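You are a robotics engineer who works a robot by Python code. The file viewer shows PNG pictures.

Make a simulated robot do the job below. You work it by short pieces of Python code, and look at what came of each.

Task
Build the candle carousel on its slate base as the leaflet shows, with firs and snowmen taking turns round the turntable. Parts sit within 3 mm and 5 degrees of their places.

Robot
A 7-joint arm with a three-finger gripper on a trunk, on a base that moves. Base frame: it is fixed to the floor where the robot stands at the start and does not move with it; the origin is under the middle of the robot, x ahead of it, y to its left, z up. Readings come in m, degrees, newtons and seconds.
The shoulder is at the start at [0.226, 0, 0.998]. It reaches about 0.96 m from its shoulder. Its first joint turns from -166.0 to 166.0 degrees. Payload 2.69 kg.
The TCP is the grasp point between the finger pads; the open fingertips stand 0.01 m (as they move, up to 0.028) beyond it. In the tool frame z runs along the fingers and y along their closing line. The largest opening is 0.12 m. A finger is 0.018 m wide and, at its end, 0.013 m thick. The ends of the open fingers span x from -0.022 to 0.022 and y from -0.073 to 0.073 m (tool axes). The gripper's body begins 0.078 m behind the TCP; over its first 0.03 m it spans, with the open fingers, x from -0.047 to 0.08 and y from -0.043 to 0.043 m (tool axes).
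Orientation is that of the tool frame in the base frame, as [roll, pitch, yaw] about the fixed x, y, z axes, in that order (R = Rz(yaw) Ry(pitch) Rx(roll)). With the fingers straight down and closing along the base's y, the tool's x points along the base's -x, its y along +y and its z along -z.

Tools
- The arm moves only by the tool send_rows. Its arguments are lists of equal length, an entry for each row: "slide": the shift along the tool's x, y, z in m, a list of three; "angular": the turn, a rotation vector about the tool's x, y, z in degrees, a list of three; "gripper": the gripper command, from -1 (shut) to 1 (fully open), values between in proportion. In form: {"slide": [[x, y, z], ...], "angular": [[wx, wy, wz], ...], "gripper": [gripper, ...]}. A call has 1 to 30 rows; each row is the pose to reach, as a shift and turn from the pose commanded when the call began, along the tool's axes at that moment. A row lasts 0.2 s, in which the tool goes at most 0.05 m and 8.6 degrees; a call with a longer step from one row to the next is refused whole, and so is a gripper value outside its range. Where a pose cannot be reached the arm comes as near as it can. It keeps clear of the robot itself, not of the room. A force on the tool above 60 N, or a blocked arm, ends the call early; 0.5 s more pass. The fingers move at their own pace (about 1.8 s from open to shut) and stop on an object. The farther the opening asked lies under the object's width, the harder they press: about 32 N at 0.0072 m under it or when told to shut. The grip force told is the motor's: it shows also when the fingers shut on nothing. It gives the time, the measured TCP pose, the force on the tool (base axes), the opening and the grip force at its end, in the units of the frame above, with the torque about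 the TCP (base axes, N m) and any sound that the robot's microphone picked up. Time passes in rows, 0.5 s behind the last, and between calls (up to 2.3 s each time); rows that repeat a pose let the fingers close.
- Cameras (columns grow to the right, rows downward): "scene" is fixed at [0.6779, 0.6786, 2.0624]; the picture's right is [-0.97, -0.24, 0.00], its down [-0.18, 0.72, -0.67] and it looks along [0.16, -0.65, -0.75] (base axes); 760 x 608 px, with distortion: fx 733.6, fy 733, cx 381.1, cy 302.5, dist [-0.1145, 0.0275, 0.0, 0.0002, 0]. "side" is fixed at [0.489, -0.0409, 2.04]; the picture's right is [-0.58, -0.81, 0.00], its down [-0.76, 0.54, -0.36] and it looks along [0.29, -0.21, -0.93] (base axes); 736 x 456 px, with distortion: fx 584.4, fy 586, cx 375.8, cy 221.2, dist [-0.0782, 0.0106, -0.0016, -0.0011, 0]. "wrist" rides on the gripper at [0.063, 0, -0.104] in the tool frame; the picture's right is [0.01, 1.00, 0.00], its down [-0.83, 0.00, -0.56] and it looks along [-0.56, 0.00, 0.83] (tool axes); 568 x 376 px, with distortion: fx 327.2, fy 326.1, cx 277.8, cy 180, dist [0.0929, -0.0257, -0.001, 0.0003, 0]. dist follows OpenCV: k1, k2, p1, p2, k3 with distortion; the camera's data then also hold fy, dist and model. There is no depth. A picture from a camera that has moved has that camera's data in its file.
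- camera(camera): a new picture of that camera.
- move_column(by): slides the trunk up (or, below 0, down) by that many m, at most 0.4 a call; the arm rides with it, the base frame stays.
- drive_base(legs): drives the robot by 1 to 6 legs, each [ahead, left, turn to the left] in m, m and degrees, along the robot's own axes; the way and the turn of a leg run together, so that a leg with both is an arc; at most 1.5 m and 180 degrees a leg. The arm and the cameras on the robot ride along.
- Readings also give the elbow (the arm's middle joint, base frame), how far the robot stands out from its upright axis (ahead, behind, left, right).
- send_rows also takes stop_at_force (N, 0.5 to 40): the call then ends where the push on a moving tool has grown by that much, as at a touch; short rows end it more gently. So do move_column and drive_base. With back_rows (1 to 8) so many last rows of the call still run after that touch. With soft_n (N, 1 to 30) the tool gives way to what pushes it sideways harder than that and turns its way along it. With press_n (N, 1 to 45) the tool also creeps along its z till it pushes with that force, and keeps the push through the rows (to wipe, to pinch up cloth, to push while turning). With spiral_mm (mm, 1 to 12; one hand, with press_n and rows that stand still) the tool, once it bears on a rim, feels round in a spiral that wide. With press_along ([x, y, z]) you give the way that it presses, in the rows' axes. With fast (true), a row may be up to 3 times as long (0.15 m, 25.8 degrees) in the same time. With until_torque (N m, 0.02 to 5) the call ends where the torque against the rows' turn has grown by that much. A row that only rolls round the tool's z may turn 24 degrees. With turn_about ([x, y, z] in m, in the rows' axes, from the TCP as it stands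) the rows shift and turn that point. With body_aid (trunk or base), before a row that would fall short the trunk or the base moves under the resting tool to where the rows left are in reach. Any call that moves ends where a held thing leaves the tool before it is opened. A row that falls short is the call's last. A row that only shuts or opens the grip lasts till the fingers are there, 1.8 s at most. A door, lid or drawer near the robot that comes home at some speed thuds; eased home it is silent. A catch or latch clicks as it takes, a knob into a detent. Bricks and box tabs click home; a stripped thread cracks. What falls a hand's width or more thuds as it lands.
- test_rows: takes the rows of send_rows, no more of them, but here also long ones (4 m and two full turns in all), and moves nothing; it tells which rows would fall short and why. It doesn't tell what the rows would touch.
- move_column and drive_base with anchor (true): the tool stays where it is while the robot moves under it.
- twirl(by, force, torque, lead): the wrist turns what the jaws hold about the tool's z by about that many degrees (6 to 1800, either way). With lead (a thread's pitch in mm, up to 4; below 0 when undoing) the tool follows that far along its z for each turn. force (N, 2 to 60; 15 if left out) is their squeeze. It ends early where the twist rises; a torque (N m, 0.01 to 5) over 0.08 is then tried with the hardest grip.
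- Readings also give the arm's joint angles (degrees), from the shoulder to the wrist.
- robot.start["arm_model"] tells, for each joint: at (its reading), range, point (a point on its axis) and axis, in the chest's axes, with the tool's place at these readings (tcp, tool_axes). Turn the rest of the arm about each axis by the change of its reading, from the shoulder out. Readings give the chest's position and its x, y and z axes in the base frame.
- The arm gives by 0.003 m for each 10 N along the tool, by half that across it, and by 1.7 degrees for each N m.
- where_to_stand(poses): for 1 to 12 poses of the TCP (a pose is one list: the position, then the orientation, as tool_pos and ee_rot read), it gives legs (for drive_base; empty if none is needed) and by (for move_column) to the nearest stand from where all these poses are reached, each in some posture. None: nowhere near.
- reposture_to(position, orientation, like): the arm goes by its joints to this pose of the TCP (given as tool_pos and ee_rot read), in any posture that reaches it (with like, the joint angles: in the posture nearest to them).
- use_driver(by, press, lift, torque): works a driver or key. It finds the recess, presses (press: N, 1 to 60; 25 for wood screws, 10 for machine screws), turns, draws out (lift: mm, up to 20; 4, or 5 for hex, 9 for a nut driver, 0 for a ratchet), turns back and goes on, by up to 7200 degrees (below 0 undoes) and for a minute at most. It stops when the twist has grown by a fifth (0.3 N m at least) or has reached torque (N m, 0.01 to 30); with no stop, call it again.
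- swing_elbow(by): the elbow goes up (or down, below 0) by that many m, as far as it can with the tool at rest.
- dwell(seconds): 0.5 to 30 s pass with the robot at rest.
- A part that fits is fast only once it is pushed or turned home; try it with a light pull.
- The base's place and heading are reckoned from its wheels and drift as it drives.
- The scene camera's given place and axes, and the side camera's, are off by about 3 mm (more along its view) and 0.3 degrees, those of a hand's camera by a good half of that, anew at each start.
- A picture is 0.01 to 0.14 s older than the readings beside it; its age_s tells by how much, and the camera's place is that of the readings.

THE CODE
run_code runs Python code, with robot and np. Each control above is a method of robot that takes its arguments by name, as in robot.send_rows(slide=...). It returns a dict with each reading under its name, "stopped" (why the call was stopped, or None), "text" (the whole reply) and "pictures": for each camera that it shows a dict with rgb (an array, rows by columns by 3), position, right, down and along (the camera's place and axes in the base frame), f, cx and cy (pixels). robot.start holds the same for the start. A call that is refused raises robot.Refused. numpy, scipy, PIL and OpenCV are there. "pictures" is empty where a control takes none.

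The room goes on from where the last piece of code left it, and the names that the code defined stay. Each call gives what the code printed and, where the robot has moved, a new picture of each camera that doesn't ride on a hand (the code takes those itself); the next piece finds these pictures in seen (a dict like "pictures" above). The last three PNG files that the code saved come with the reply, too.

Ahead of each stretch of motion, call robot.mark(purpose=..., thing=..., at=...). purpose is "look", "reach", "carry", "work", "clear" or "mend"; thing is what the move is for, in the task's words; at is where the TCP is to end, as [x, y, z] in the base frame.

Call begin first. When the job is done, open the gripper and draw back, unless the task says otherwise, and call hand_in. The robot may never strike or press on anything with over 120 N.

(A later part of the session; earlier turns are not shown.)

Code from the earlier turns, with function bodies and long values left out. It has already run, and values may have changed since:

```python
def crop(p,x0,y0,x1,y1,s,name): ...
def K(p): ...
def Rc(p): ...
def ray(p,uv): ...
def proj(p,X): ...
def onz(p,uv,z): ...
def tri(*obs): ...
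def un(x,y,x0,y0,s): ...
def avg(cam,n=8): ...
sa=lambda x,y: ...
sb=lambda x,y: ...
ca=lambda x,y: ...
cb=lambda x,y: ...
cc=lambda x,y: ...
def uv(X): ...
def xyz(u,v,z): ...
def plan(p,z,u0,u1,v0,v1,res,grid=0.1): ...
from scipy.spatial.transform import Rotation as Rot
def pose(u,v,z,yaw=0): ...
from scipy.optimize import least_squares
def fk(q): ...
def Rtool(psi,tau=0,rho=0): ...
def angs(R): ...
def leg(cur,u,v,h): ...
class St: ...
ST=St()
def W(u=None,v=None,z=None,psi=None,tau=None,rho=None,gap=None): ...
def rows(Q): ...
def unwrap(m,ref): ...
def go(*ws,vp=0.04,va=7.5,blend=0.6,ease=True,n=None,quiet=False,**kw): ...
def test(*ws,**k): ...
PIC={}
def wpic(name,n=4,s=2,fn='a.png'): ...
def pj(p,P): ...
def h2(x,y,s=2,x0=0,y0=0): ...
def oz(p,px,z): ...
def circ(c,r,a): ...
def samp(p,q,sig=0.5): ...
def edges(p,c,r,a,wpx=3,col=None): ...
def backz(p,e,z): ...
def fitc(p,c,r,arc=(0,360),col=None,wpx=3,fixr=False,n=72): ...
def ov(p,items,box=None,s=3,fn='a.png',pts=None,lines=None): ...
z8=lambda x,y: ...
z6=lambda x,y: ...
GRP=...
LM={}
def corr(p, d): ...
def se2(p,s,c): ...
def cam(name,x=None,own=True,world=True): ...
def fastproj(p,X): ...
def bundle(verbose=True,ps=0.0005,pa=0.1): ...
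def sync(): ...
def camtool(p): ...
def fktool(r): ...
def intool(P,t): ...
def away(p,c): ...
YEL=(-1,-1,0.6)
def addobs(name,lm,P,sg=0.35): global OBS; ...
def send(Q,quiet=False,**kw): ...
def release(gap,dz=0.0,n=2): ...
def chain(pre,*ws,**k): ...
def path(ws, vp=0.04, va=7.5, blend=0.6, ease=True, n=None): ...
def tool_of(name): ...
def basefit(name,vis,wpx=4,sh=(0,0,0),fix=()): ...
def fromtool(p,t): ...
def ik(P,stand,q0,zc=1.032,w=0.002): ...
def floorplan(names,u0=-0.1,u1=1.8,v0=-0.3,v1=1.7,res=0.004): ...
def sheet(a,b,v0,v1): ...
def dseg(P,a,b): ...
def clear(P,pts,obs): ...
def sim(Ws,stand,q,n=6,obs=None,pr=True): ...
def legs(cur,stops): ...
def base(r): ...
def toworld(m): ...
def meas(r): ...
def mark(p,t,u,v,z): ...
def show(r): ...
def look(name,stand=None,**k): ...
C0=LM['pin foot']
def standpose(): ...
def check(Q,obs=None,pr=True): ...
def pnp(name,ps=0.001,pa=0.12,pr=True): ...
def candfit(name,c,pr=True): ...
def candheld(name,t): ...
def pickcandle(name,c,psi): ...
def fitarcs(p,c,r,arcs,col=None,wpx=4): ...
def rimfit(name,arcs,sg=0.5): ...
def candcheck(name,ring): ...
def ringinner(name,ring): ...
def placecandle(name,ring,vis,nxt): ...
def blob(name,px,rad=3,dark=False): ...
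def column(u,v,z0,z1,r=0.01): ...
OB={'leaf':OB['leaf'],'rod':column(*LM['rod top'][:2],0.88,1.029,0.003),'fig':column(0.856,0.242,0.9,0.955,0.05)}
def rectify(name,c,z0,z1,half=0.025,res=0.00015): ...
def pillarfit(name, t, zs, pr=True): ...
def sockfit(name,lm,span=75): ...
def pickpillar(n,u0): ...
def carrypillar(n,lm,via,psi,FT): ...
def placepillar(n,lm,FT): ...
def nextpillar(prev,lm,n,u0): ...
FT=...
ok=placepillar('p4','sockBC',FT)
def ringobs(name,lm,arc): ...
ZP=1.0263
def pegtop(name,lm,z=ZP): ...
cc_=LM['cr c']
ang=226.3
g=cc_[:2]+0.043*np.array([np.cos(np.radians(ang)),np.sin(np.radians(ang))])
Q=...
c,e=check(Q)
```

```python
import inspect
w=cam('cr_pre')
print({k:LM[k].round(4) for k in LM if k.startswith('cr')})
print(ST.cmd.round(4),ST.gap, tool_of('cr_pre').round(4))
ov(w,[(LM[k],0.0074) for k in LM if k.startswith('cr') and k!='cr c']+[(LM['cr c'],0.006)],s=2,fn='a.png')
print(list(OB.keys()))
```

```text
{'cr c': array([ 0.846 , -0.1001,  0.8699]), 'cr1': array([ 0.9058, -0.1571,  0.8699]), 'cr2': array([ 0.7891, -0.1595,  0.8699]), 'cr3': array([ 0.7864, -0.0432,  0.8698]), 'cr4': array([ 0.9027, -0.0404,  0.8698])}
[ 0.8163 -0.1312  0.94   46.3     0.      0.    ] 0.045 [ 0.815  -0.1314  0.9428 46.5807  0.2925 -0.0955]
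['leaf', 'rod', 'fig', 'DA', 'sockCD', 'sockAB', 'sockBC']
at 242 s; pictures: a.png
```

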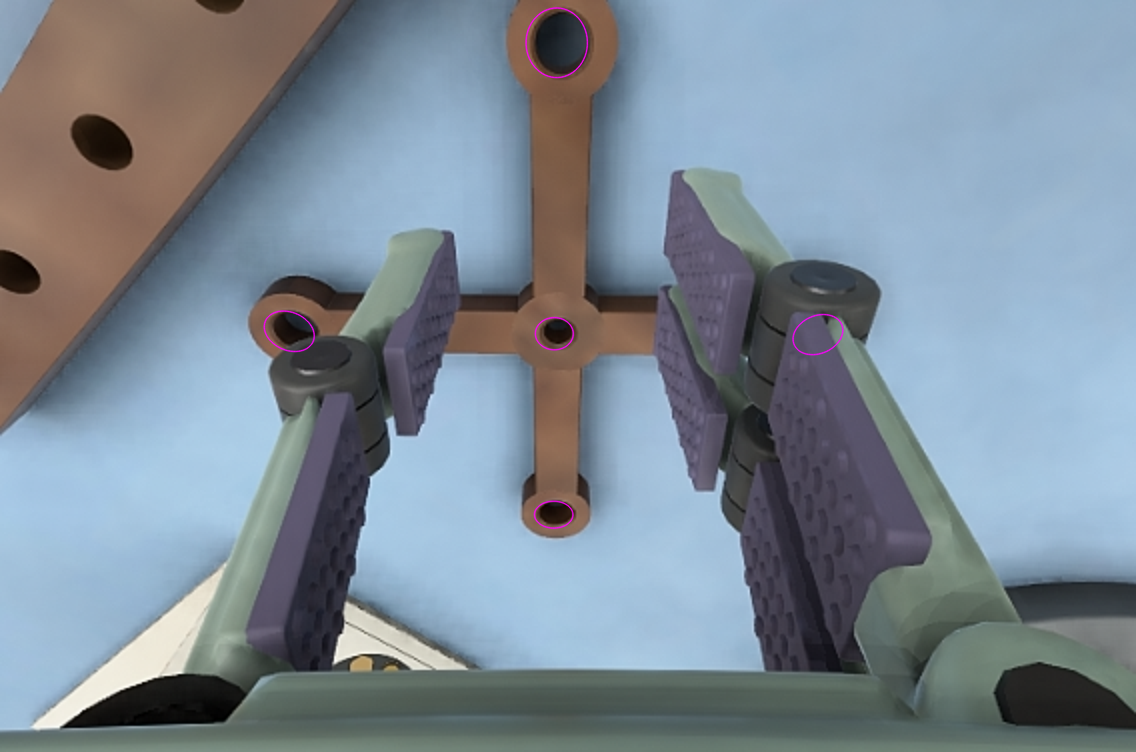

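```python
res={}
for k,r0,arc in [('cr2',0.0133,(0,360)),('cr c',0.014,(0,360)),('cr4',0.0133,(0,360)),('cr3',0.0133,(0,360)),('cr1',0.0133,(0,360))]:
    pass
# which landmark is the left one
for k in ['cr1','cr2','cr3','cr4','cr c']: print(k,(pj(w,LM[k])[0]*2).round(0))
it=[]
for k,r0 in [('cr2',0.0074),('cr c',0.006),('cr4',0.0074)]:
    for rr in (r0,r0-0.001):
        o=fitc(w,LM[k],rr,wpx=3); print(k,rr,((o[0]-LM[k])*1000).round(1),round(o[1],4),round(o[2],2))
    it.append((o[0],o[1]))
o=fitc(w,LM['cr2'],0.0133,(46+50,46+310),wpx=4); print('boss near',((o[0]-LM['cr2'])*1000).round(1),round(o[1],4),round(o[2],2)); it.append((o[0],o[1]))
o=fitc(w,LM['cr4'],0.0133,(46-90,46+90),wpx=4); print('boss far',((o[0]-LM['cr4'])*1000).round(1),round(o[1],4),round(o[2],2)); it.append((o[0],o[1]))
ov(w,it,box=(110,0,340,280),s=4,fn='a.png')
```

```text
cr1 [288. 331.]
cr2 [556.  43.]
cr3 [817. 334.]
cr4 [553. 514.]
cr c [553. 333.]
cr2 0.0074 [-1.2  0.5  0. ] 0.0071 0.1
cr2 0.0064 [-1.  1.  0.] 0.0066 0.06
cr c 0.006 [-1.6  0.1  0. ] 0.0046 0.09
cr c 0.005 [-1.6  0.1  0. ] 0.0047 0.09
cr4 0.0074 [-1.5 -0.2  0. ] 0.0066 0.12
cr4 0.0064 [-1.5 -0.2  0. ] 0.0066 0.13
boss near [-0.8  1.   0. ] 0.0135 0.05
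boss far [-0.7  0.5  0. ] 0.0134 0.11
at 242 s; pictures: a.png
```

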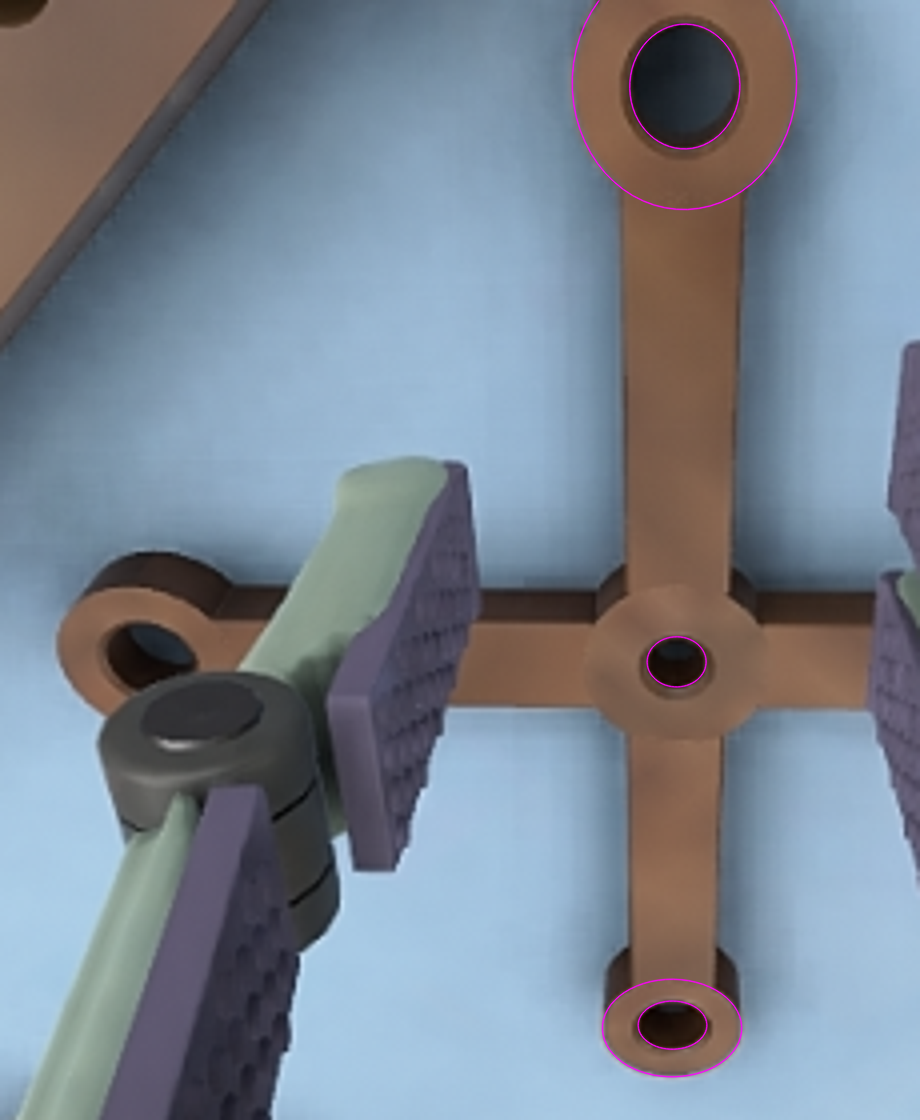

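```python
t=tool_of('cr_pre'); ST.cmd=t.copy()
g=np.array([0.8147,-0.1311])
mark('reach','cross',*g,0.8875)
go(W(*g,0.915,46.2,0,0,0.036),W(*g,0.8875),vp=[0.016,0.012])
go(W(gap=0.0),n=1)
p=look('cr_grip',fn='a.png')
```

```text
t 243.5 | uvz [ 0.8151 -0.1316  0.8884] ang [46.2  0.1  0.1] F [0.2 2.1 7.4] M [ 0.06  0.04 -0.04] gap 0.0358 gf 0.4
   q [-80.0, 104.5, 77.4, 139.7, 71.1, 86.9, 73.3] elbow [0.61  0.168 1.136]
   meas-cmd mm [ 0.4 -0.5  0.9] [0.04 0.1  0.1 ] rows 6
t 244.6 | uvz [ 0.8145 -0.1317  0.8881] ang [45.9 -0.  -0.1] F [ 0.5 -0.1  6.4] M [-0.04  0.02 -0.02] gap 0.0158 gf 32.3
   q [-80.0, 104.5, 77.4, 139.7, 71.2, 86.9, 73.3] elbow [0.609 0.165 1.129]
   >> mean force: [-0.58, 0.45, 8.28]
   meas-cmd mm [-0.2 -0.6  0.6] [-0.26 -0.   -0.1 ] rows 1
  cam-cmd [ 2.3 -0.5 -0.1] [-0.13 -0.01 -0.02]  fk-cmd [0.3 0.6 0.6]
at 245 s; pictures: scene, side, a.png
```

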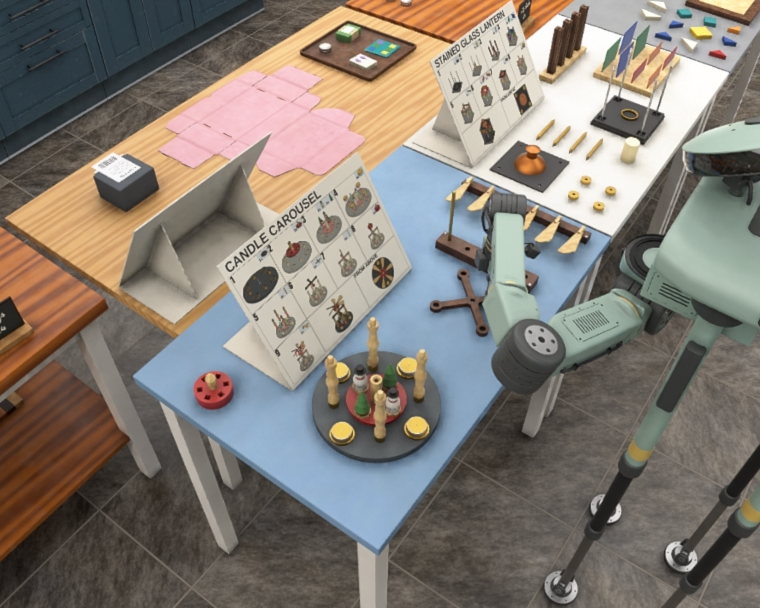

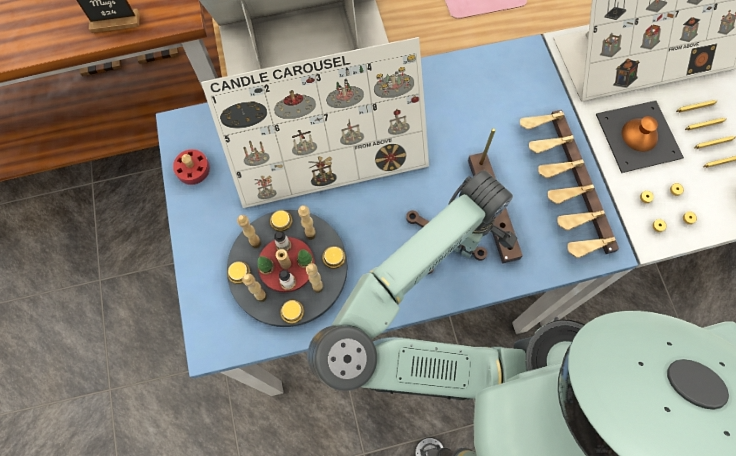

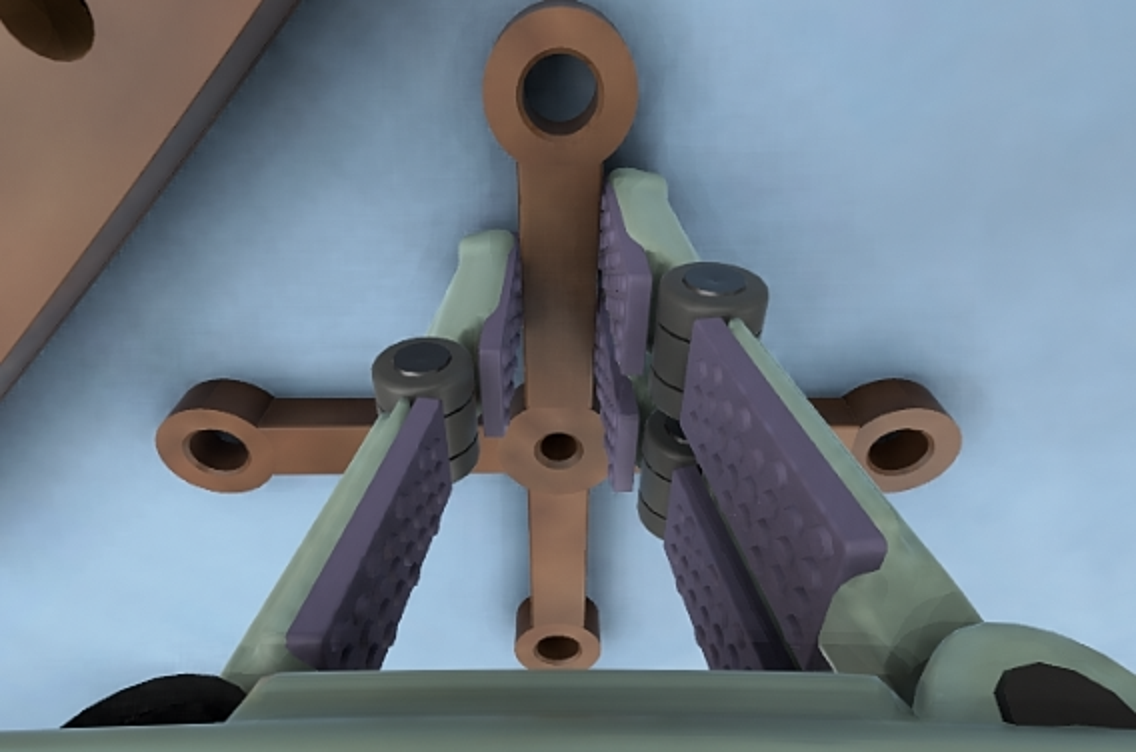

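```python
def crossfit(name,init,pr=True):
    """rigid fit (6 dof) of the cross's top face; init=(centre uvz, angle)"""
    w=cam(name); c0,ang=init
    def pose(x):
        R=Rot.from_euler('z',ang,degrees=True).as_matrix()@Rot.from_rotvec(x[3:6]).as_matrix()
        return c0+x[:3],R
    loc=[np.array([0.082*np.cos(a),0.082*np.sin(a),0]) for a in np.radians([0,90,180,270])]
    x=np.zeros(6); 
    for it,wp in enumerate((4,2,1.5)):
        c,R=pose(x); E=[]
        for i,l in enumerate(loc):
            P=c+R@l; aw=away(w,P)
            # outer boss edge: far side silhouettes of the top face
            a=np.radians(np.linspace(aw-80,aw+80,40)); 
            arm=np.radians(ang+90*i+180); a=a[np.abs((a-arm+np.pi)%(2*np.pi)-np.pi)>0.85]
            if i==2: a=np.radians(np.linspace(ang+50,ang+310,60))
            E.append((l,0.0134,edges(w,P,0.0134,a,wp)))
        def f(x):
            c,R=pose(x); out=[]
            for l,r,e in E:
                if len(e)==0: continue
                P=c+R@l; X=backz(w,e,P[2]); d=np.hypot(X[:,0]-P[0],X[:,1]-P[1])-r
                out.append(d*1000)
            return np.r_[np.concatenate(out),x[3:5]/0.02*0.3]
        s=least_squares(f,x,loss='cauchy',f_scale=0.2,x_scale=[.001]*3+[.01]*3); x=s.x
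    c,R=pose(x); H=[c+R@l for l in loc]
    if pr: print('cross c',c.round(4),'ang %.2f'%(ang+np.degrees(x[5])),'tilt',np.degrees(x[3:5]).round(2),'med',np.median(np.abs(s.fun)).round(3),[len(e[2]) for e in E])
    return c,R,H
t=tool_of('cr_grip'); print(t.round(4))
c,R,H=crossfit('cr_grip',(np.array([0.8465,-0.0995,0.870]),46.1))
ov(cam('cr_grip'),[(h,0.0134) for h in H]+[(h,0.0074) for h in H]+[(c,0.006)],s=2,fn='a.png')
CRc=intool(c,t); CRH=[intool(h,t) for h in H]; print(CRc.round(4),np.round(CRH,4))
```

```text
[ 0.817  -0.1316  0.8873 46.0656 -0.014  -0.0217]
cross c [ 0.8469 -0.1001  0.8699] ang 46.17 tilt [-0.08  0.13] med 0.063 [23, 30, 55, 39]
[-0.0435  0.0003  0.0174] [[-0.1255  0.0005  0.0175]
 [-0.0433  0.0823  0.0175]
 [ 0.0385  0.0002  0.0172]
 [-0.0436 -0.0817  0.0173]]
at 245 s; pictures: a.png
```

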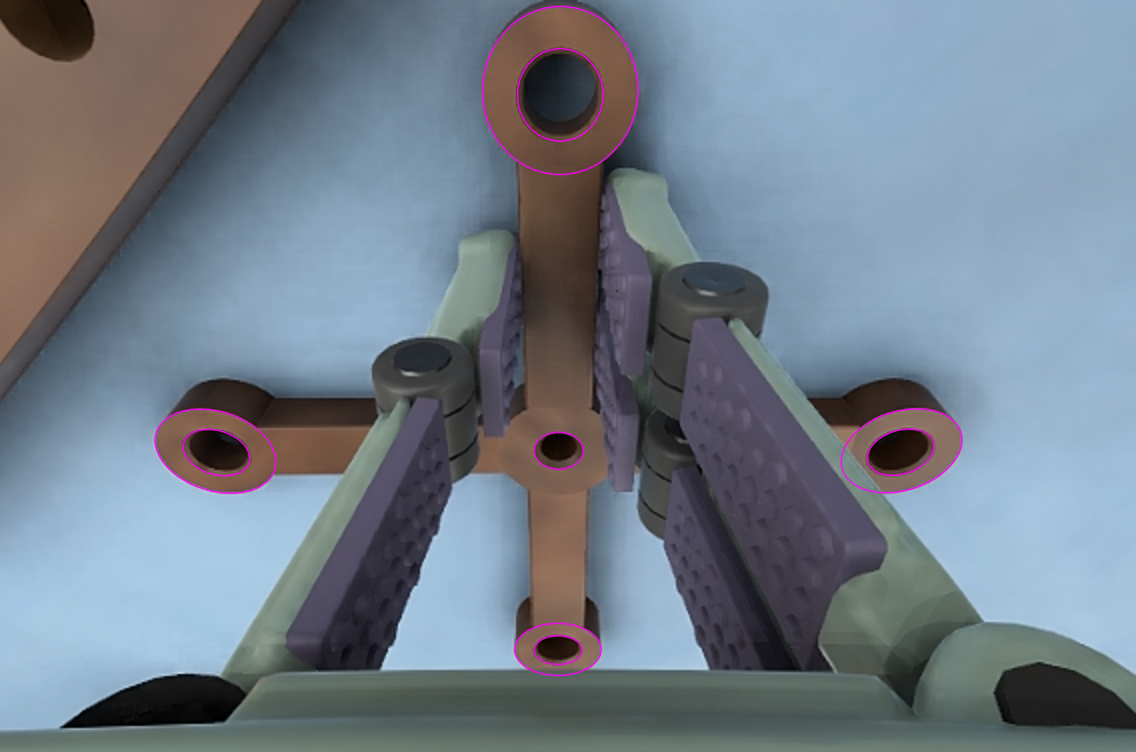

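```python
ST.cmd=t.copy()*0.5+ST.cmd*0.5
tx=np.array(C0[:2])-0.0435*np.array([np.cos(np.radians(41)),np.sin(np.radians(41))])
print(tx)
Q=path([W(z=0.93),W(0.817,-0.06,1.06,44),W(0.82,0.06,1.085,42),W(*tx,1.082,40.95,0,0),W(*tx,1.066)],vp=[0.025,0.04,0.04,0.035,0.012],blend=0.8)
cl,er=check(Q,{k:OB[k] for k in ('leaf','rod')})
print(Q[:,:4].round(3))
if cl>0.02 and er<0.002:
    mark('carry','cross',*tx,1.0415)
    send(Q); p=look('cr_hov',fn='a.png')
```

```text
[0.8229 0.2136]
check: rows 16 clear (np.float64(0.136), 'hand', 'rod') at [ 0.816 -0.131  0.901 46.118] err 0.0000 q end [-98. 105.  65.  90.  73. 114. 140.] margin [66. 16. 72.  8. 91.  0. 32.] elbow end [0.5   0.174 1.144] zmin 1.136
[[ 0.816 -0.131  0.901 46.118]
 [ 0.816 -0.128  0.925 46.021]
 [ 0.816 -0.117  0.955 45.691]
 [ 0.816 -0.099  0.988 45.179]
 [ 0.817 -0.08   1.021 44.62 ]
 [ 0.817 -0.057  1.049 44.043]
 [ 0.818 -0.025  1.065 43.433]
 [ 0.819  0.012  1.075 42.811]
 [ 0.82   0.049  1.081 42.254]
 [ 0.82   0.085  1.084 41.863]
 [ 0.821  0.119  1.084 41.598]
 [ 0.822  0.153  1.083 41.365]
 [ 0.822  0.185  1.082 41.149]
 [ 0.823  0.206  1.077 41.003]
 [ 0.823  0.212  1.07  40.96 ]
 [ 0.823  0.214  1.066 40.95 ]]
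t 248.2 | uvz [0.8228 0.215  1.0643] ang [40.9 -0.3  0.2] F [-0.2  0.1 -0.4] M [-0.01  0.02 -0.01] gap 0.0158 gf 31.8
   q [-99.4, 109.3, 68.6, 89.7, 69.4, 110.5, 141.6] elbow [0.494 0.166 1.165]
   meas-cmd mm [-0.1  1.4 -1.7] [-0.01 -0.3   0.2 ] rows 16
  cam-cmd [ 0.8  0.4 -0. ] [-0.06 -0.31  0.18]  fk-cmd [ 0.6  0.8 -0.6]
at 248 s; pictures: scene, side, a.png
```

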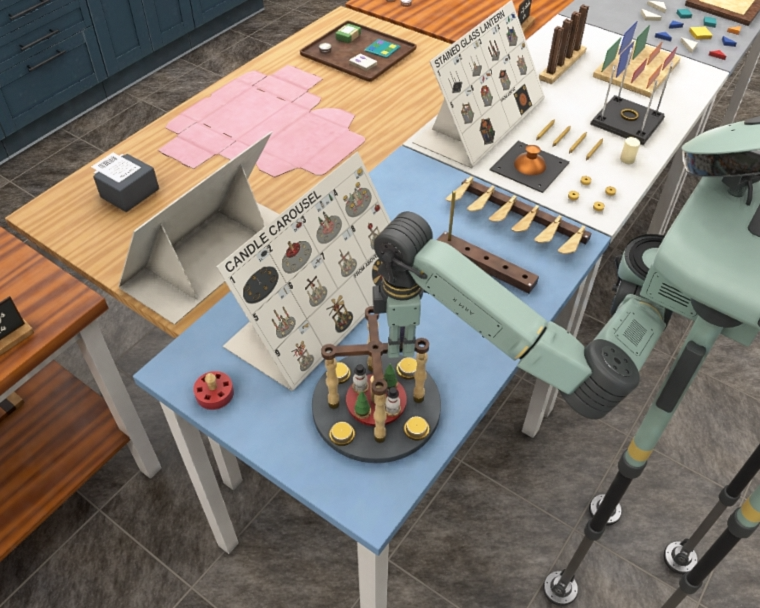

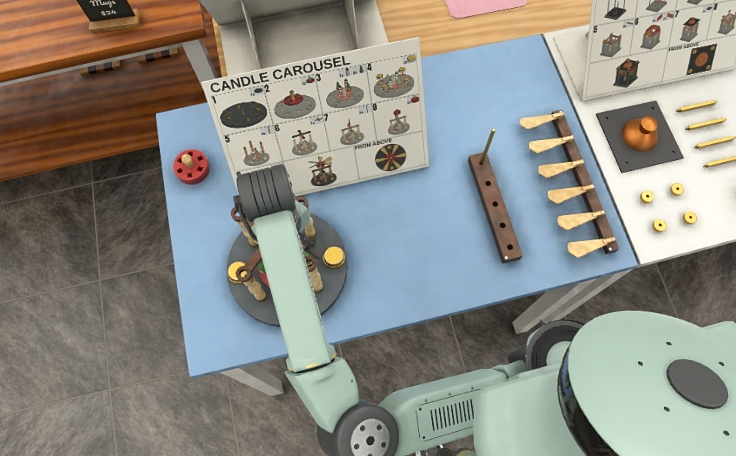

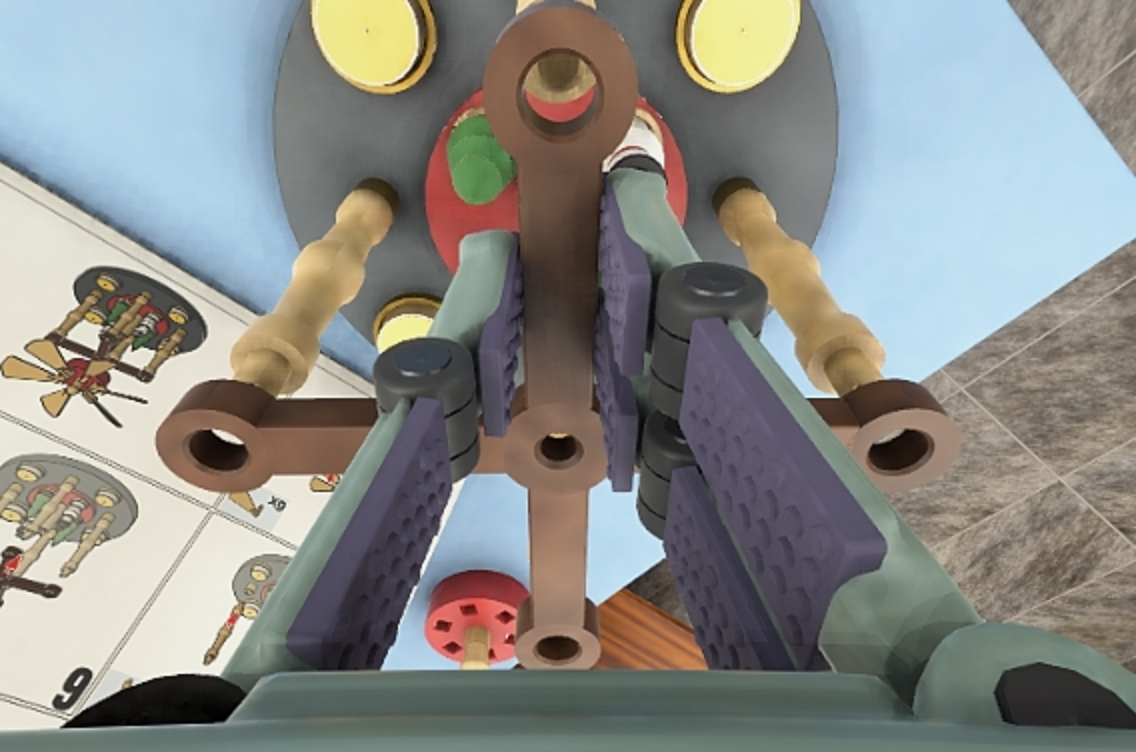

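```python
print([k for k in LM if k[:4] in('sock','ring') or k in 'ABCD' or len(k)<=2])
print({k:LM[k].round(4) for k in LM if k.startswith('sock') or k in('DA','A','B','C','D')})
w=cam('cr_hov'); t=tool_of('cr_hov')
SK={'AB':(0.9095,0.180),'BC':(0.7937,0.1879),'CD':(0.8016,0.3038),'DA':(0.9175,0.2959)}
it=[((*SK[k],1.012),0.0105) for k in SK]+[((*SK[k],1.012),0.006) for k in SK]+[((*SK[k],ZP),0.0043) for k in SK]
it+=[(fromtool(h,t),0.0134) for h in CRH]
ov(w,it,box=(70,130,200,260),s=6,fn='a.png'); ov(w,it,box=(360,130,490,260),s=6,fn='b.png'); ov(w,it,box=(220,0,340,100),s=7,fn='c.png')
for h in CRH: print(fromtool(h,t).round(4))
```

```text
['p1', 'p2', 'p3', 'p4', 'ringA', 'ringB', 'ringC', 'ringD', 'sockAB', 'sockBC', 'sockCD', 'sockDA']
{'sockAB': array([0.9095, 0.18  , 0.8923]), 'sockBC': array([0.7937, 0.1879, 0.8923]), 'sockCD': array([0.8016, 0.3038, 0.8923]), 'sockDA': array([0.9175, 0.2959, 0.8923])}
[0.9182 0.2964 1.0477]
[0.8025 0.3045 1.0485]
[0.7944 0.1888 1.0489]
[0.9101 0.1808 1.0481]
at 248 s; pictures: a.png, b.png, c.png
```

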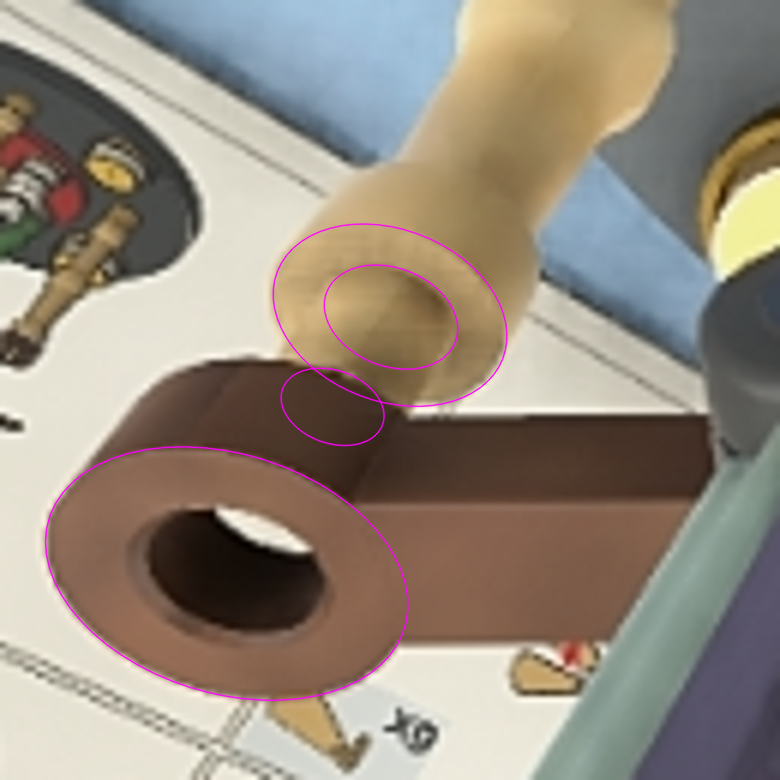

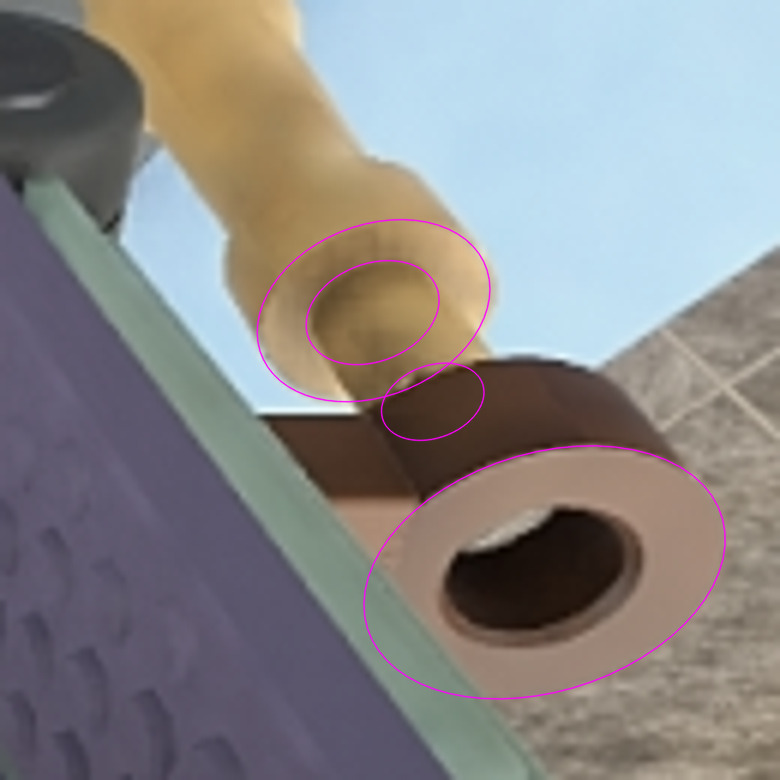

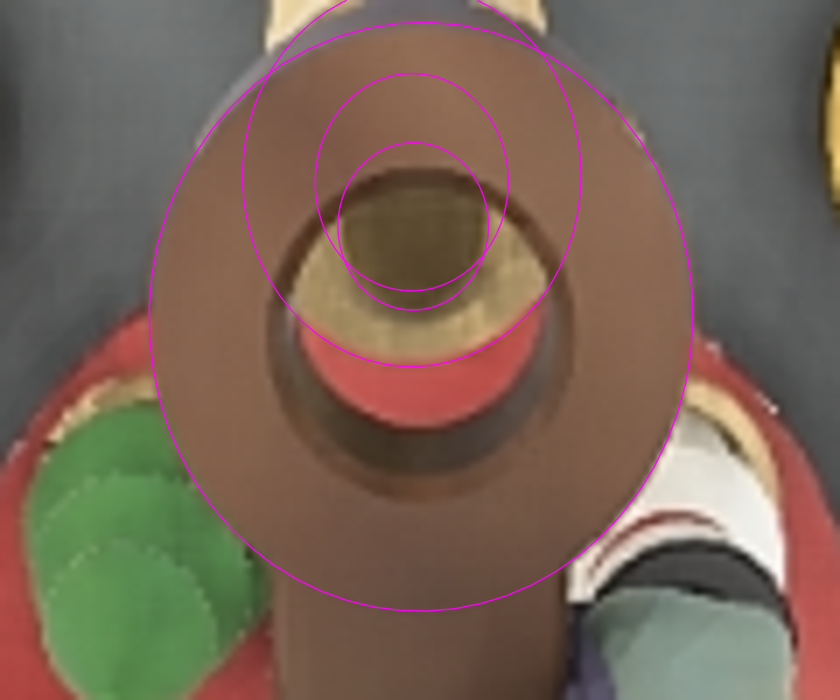

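```python
T=np.array([0,0,1.0415,40.95,0,0]); T[:2]=np.array([0.8555,0.2421])-fromtool(CRc,T)[:2]; print(T.round(4))
ST.cmd=t.copy()
r=go(W(*T[:2],1.060,*T[3:]),W(*T[:2],1.0385),vp=0.004,stop_at_force=9)
p=look('cr_set',fn='a.png')
```

```text
[ 0.8229  0.2134  1.0415 40.95    0.      0.    ]
t 250.7 | uvz [0.823  0.2116 1.0417] ang [40.9  0.1  0.1] F [ 0.9 -0.5 -0.7] M [-0.04  0.06  0.  ] gap 0.0158 gf 31.3
   q [-100.6, 107.3, 69.6, 93.0, 70.8, 108.4, 140.5] elbow [0.485 0.172 1.152]
   >> stopped in row 9: the force on the tool changed by as much a
   meas-cmd mm [ 0.1 -1.7  0. ] [-0.01  0.1   0.1 ] rows 9
  cam-cmd [-0.7 -1.   0.5] [-0.1   0.03  0.02]  fk-cmd [-0.7 -0.5  0.3]
at 251 s; pictures: scene, side, a.png
```

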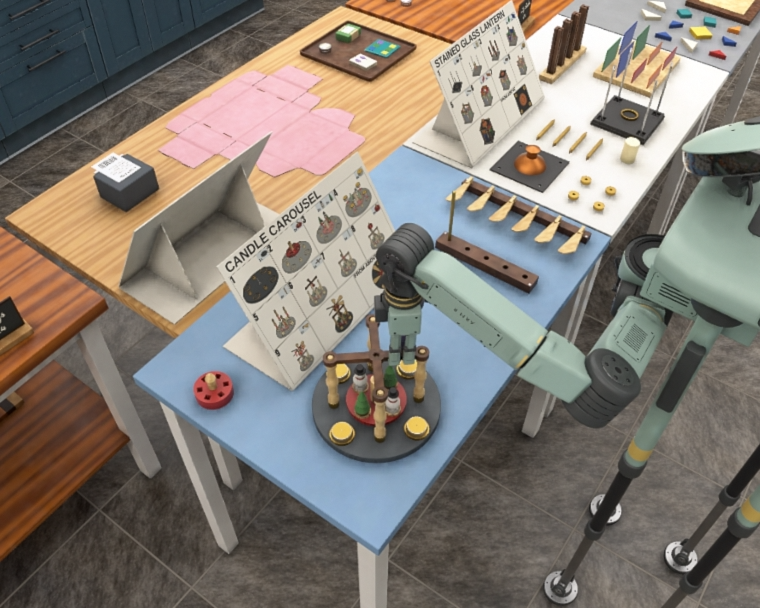

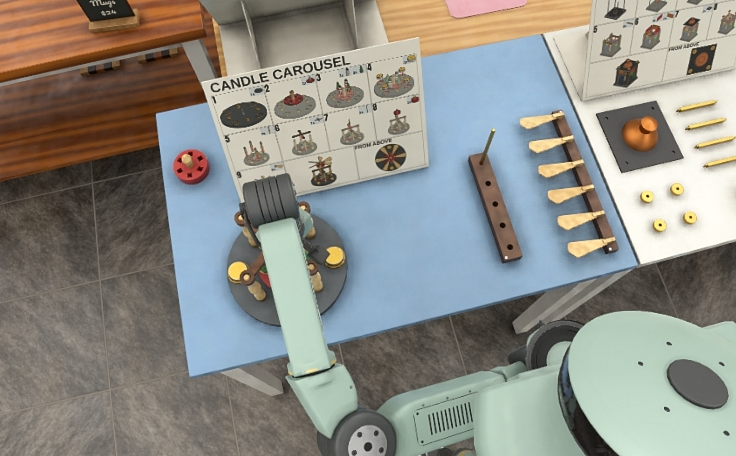

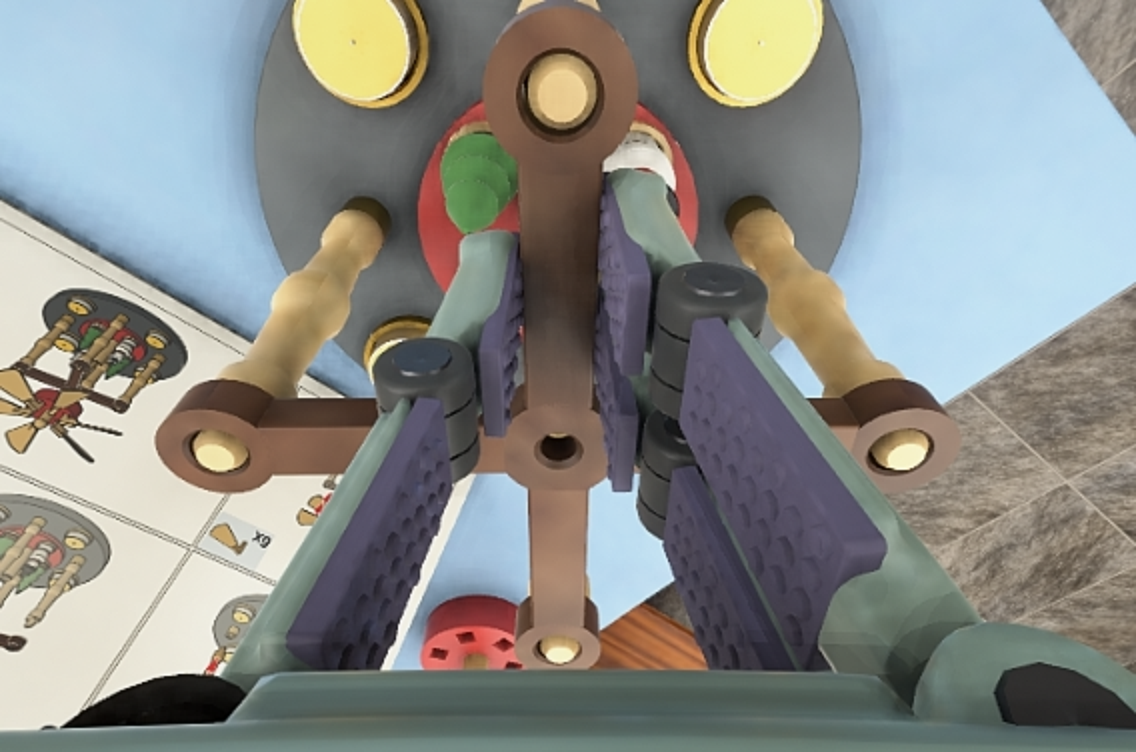

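```python
print([k for k in PIC]); print({k:LM[k].round(4) for k in LM if 'rod' in k})
ROD=np.array([0.983,-0.218])
for nme in PIC:
    if nme in('S','D'): continue
    try:
        w=cam(nme); P=np.array([[*ROD,1.0286],[*ROD,0.882]]); d=(np.array([xyz(*p_) for p_ in P])-np.array(w['position']))@np.array(w['along'])
        q=pj(w,P)
        if (d>0.05).all() and ((q>0)&(q<[568,376])).all(1).any(): print(nme,q.round(0).tolist(),d.round(2))
    except Exception as e: print(nme,e)
```

```text
['w0', 'tt_pre', 'S', 'D', 'tt_at', 'tt_grip', 'tt_over', 'tt_down', 'sn1_pre', 'sn1_at', 'sn1_grip', 'sn1_over', 'sn1_down', 'sn1_after', 'f2_pre', 'f2_at', 'f2_grip', 'f2_over', 'f2_down', 'A_leave', 'B0', 'f1_pre', 'f1_at', 'f1_grip', 'f1_over', 'f1_down', 'f1_after', 'sn2_pre', 'sn2_at', 'sn2_grip', 'sn2_over', 'sn2_down', 'sn2_after', 'c4_pre', 'c4_at', 'c4_grip', 'c4_over', 'c4_down', 'c4_after', 'c1_pre', 'c1_at', 'c1_grip', 'c1_over', 'c1_down', 'c1_after', 'c2_pre', 'c2_at', 'c2_grip', 'c2_over', 'c2_down', 'c2_after', 'V0', 'c3_pre', 'c3_at', 'c3_grip', 'c3_over', 'c3_down', 'c3_after', 'p1_pre', 'p1_at', 'p1_grip', 'p1_over', 'p1_down', 'p1_pull', 'p1_pull2', 'p1_down2', 'p1_after', 'p2_pre', 'p2_at', 'p2_grip', 'p2_over', 'p2_down', 'p2_after', 'p3_pre', 'p3_at', 'p3_grip', 'p3_over', 'p3_down', 'p3_after', 'p4_pre', 'p4_at', 'p4_grip', 'p4_over', 'p4_down', 'p4_after', 'cr_pre', 'cr_grip', 'cr_hov', 'cr_set']
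{'rod foot': array([ 0.983 , -0.2184,  0.8819]), 'rod top': array([ 0.9831, -0.2184,  1.0286])}
w0 [[392.0, 371.0], [365.0, 280.0]] [0.44 0.57]
tt_pre [[576.0, 63.0], [437.0, 14.0]] [0.15 0.27]
f2_pre [[32.0, 360.0], [179.0, 124.0]] [0.09 0.21]
sn2_over [[434.0, 106.0], [-253.0, 322.0]] [0.16 0.28]
c4_pre [[431.0, 110.0], [-248.0, 304.0]] [0.15 0.27]
c2_over [[222.0, 214.0], [-225.0, 409.0]] [0.18 0.31]
c2_down [[358.0, 126.0], [-232.0, 415.0]] [0.18 0.3 ]
V0 [[244.0, 414.0], [253.0, 297.0]] [0.37 0.5 ]
p1_pre [[268.0, 217.0], [272.0, 112.0]] [0.17 0.29]
p1_at [[267.0, 308.0], [272.0, 140.0]] [0.13 0.25]
p1_grip [[268.0, 310.0], [272.0, 140.0]] [0.13 0.25]
p2_pre [[261.0, 279.0], [267.0, 159.0]] [0.2  0.33]
p2_at [[261.0, 385.0], [268.0, 196.0]] [0.15 0.28]
p2_grip [[261.0, 385.0], [268.0, 196.0]] [0.15 0.28]
p3_pre [[259.0, 327.0], [265.0, 199.0]] [0.23 0.35]
p3_at [[253.0, 432.0], [264.0, 238.0]] [0.18 0.31]
p3_grip [[253.0, 432.0], [264.0, 238.0]] [0.18 0.31]
p4_pre [[256.0, 369.0], [262.0, 236.0]] [0.26 0.38]
p4_at [[250.0, 461.0], [261.0, 270.0]] [0.21 0.33]
p4_grip [[250.0, 461.0], [261.0, 270.0]] [0.21 0.33]
p4_after [[355899.0, 178981.0], [189.0, 114.0]] [0.05 0.17]
cr_hov [[173498.0, 64499.0], [29.0, 38.0]] [0.06 0.18]
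at 251 s; pictures: none, as the robot has not moved
```

```python
it=[((0.983,-0.2184,0.882),0.003),((0.983,-0.2184,1.0286),0.003),((0.983,-0.2184,0.882),0.004),((0.983,-0.2184,1.0286),0.004)]
ov(cam('p1_pre'),it,box=(230,90,310,240),s=6,fn='a.png'); ov(cam('p1_at'),it,box=(220,120,320,330),s=5,fn='b.png'); ov(cam('f2_pre'),it,box=(0,100,220,376),s=4,fn='c.png')
```

```text
at 251 s; pictures: a.png, b.png, c.png
```

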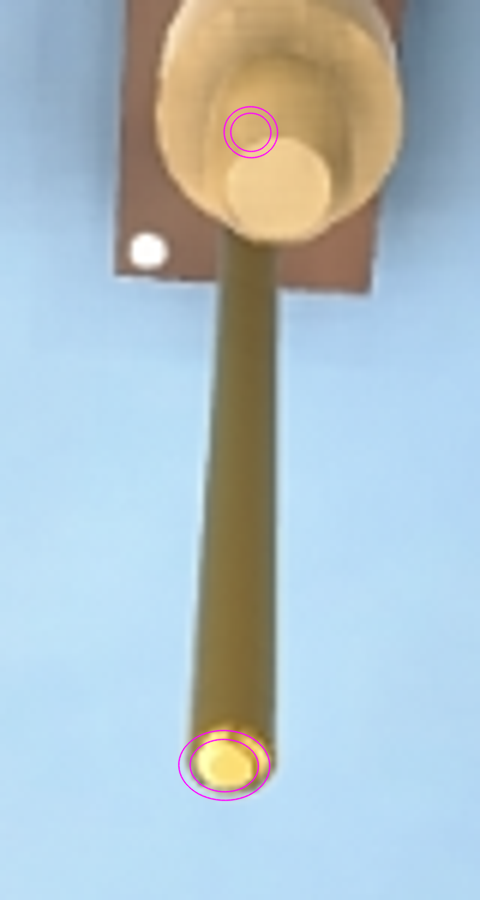

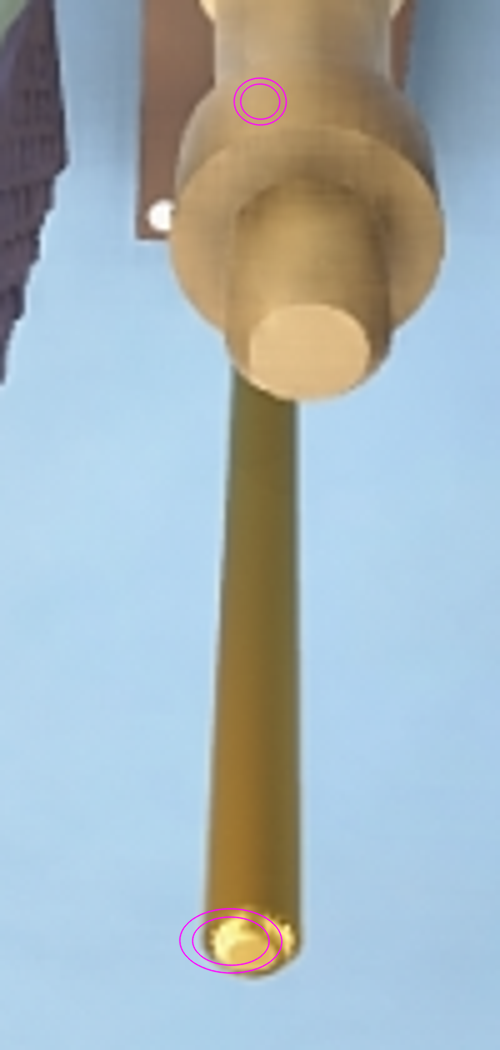

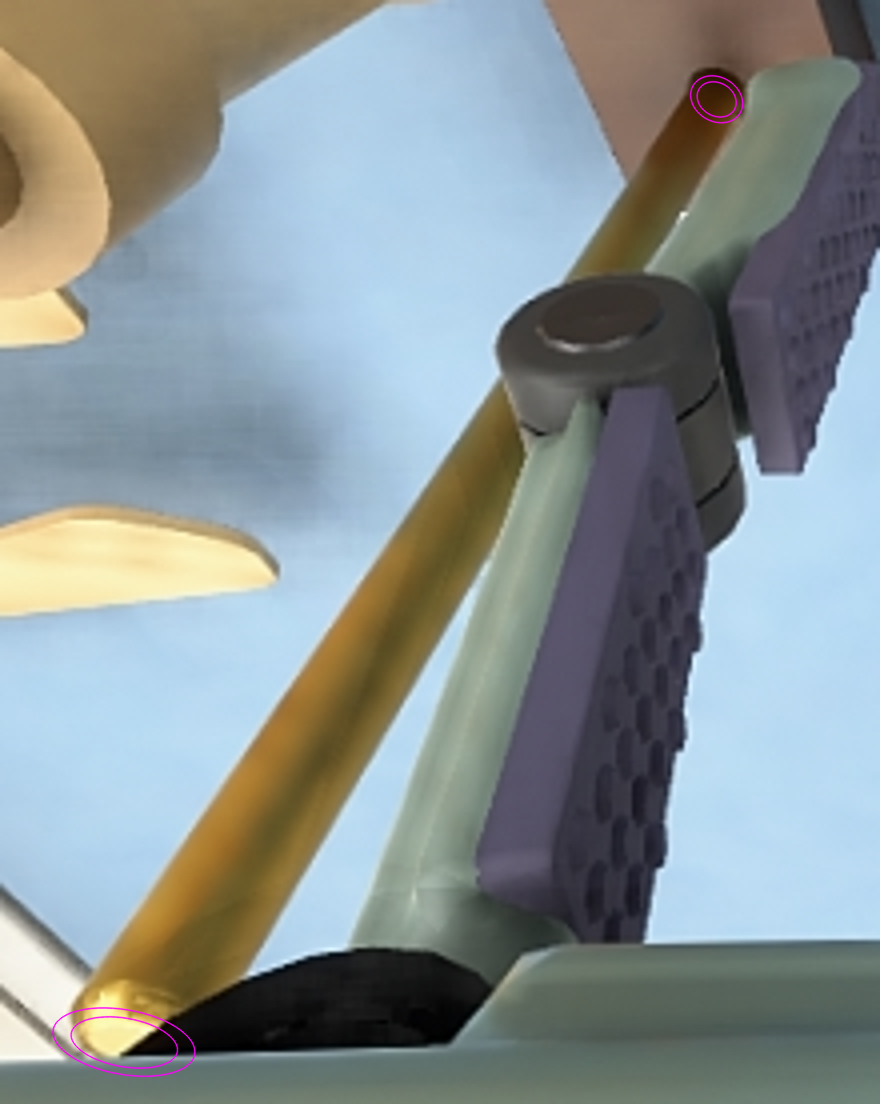

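```python
def posefor(ptool,P,psi,tau=0,rho=0):
    T=np.array([0,0,0,psi,tau,rho],float); T[:3]=np.array(P)-fromtool(np.array(ptool),T); return T
ROD=np.array([0.983,-0.2178])
Tg=posefor([-0.0065,0,0.011],[*ROD,0.990],41,8); print(Tg.round(4))
ST.cmd=tool_of('cr_set')
pre=release(0.04,0.0,n=2)
Q=chain(pre,W(z=1.085),W(0.88,0.05,1.095,41,4),W(*Tg[:2],1.085,41,8),W(*Tg[:2],1.066),vp=[0.02,0.04,0.04,0.014],blend=0.8)
OB['cross']=np.array([[0.8555+r_*np.cos(a),0.2419+r_*np.sin(a),1.026] for a in np.radians(41+90*np.arange(4)) for r_ in (0,0.03,0.06,0.095)])
cl,er=check(Q); print(Q[:,:5].round(3))
if cl>0.02 and er<0.002:
    mark('clear','cross',*ST.cmd[:2],1.085); send(Q[:5],quiet=True) if False else None
    mark('reach','rod',*Tg[:3]) if False else None
```

```text
[ 0.977 -0.223  1.    41.     8.     0.   ]
check: rows 19 clear (np.float64(0.077), 'hand', 'cross') at [ 0.822  0.212  1.042 40.847] err 0.0000 q end [-50. 123.  75. 100.  62.  97.  84.] margin [63.  0. 72. 41. 93.  4. 31.] elbow end [0.732 0.036 1.24 ] zmin 1.152
[[ 0.822  0.212  1.042 40.847  0.028]
 [ 0.822  0.212  1.042 40.847  0.028]
 [ 0.822  0.212  1.053 40.847  0.034]
 [ 0.823  0.209  1.069 40.85   0.099]
 [ 0.828  0.196  1.082 40.863  0.437]
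 [ 0.838  0.167  1.087 40.89   1.146]
 [ 0.851  0.131  1.09  40.923  2.013]
 [ 0.864  0.095  1.092 40.957  2.892]
 [ 0.877  0.059  1.094 40.984  3.709]
 [ 0.89   0.022  1.094 40.997  4.378]
 [ 0.903 -0.014  1.093 41.     4.938]
 [ 0.916 -0.05   1.091 41.     5.472]
 [ 0.929 -0.087  1.09  41.     6.005]
 [ 0.942 -0.123  1.089 41.     6.538]
 [ 0.954 -0.159  1.087 41.     7.068]
 [ 0.966 -0.193  1.085 41.     7.559]
 [ 0.974 -0.215  1.079 41.     7.884]
 [ 0.976 -0.222  1.071 41.     7.978]
 [ 0.977 -0.223  1.066 41.     8.   ]]
at 251 s; pictures: none, as the robot has not moved
```

```python
print(robot.test_rows(**rows(Q))['text'][:300])
mark('clear','cross',*ST.cmd[:2],1.068)
send(chain(release(0.04,0.0,n=1),W(z=1.068),vp=0.02),quiet=True)
mark('reach','rod',*Tg[:3])
go(W(0.835,0.18,1.088,41,1),W(*Tg[:2],1.085,41,8),W(*Tg[:2],1.066),vp=[0.035,0.042,0.014],blend=0.8)
p=look('rod_pre',fn='a.png')
```

```text
every row is in reach
t 255.7 | uvz [ 0.9764 -0.2224  1.0648] ang [41.1  8.3  0.1] F [-0.  -0.4 -1.5] M [ 0.02 -0.01  0.  ] gap 0.0398 gf 0.0
   q [-47.4, 116.0, 70.4, 100.5, 68.4, 104.3, 79.9] elbow [0.756 0.042 1.206]
   meas-cmd mm [-0.6  0.7 -1.2] [0.14 0.3  0.08] rows 15
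  cam-cmd [ 1.   0.8 -0.4] [0.2 0.3 0.2]  fk-cmd [-0.3  0.2 -1.4]
at 256 s; pictures: scene, side, a.png
```

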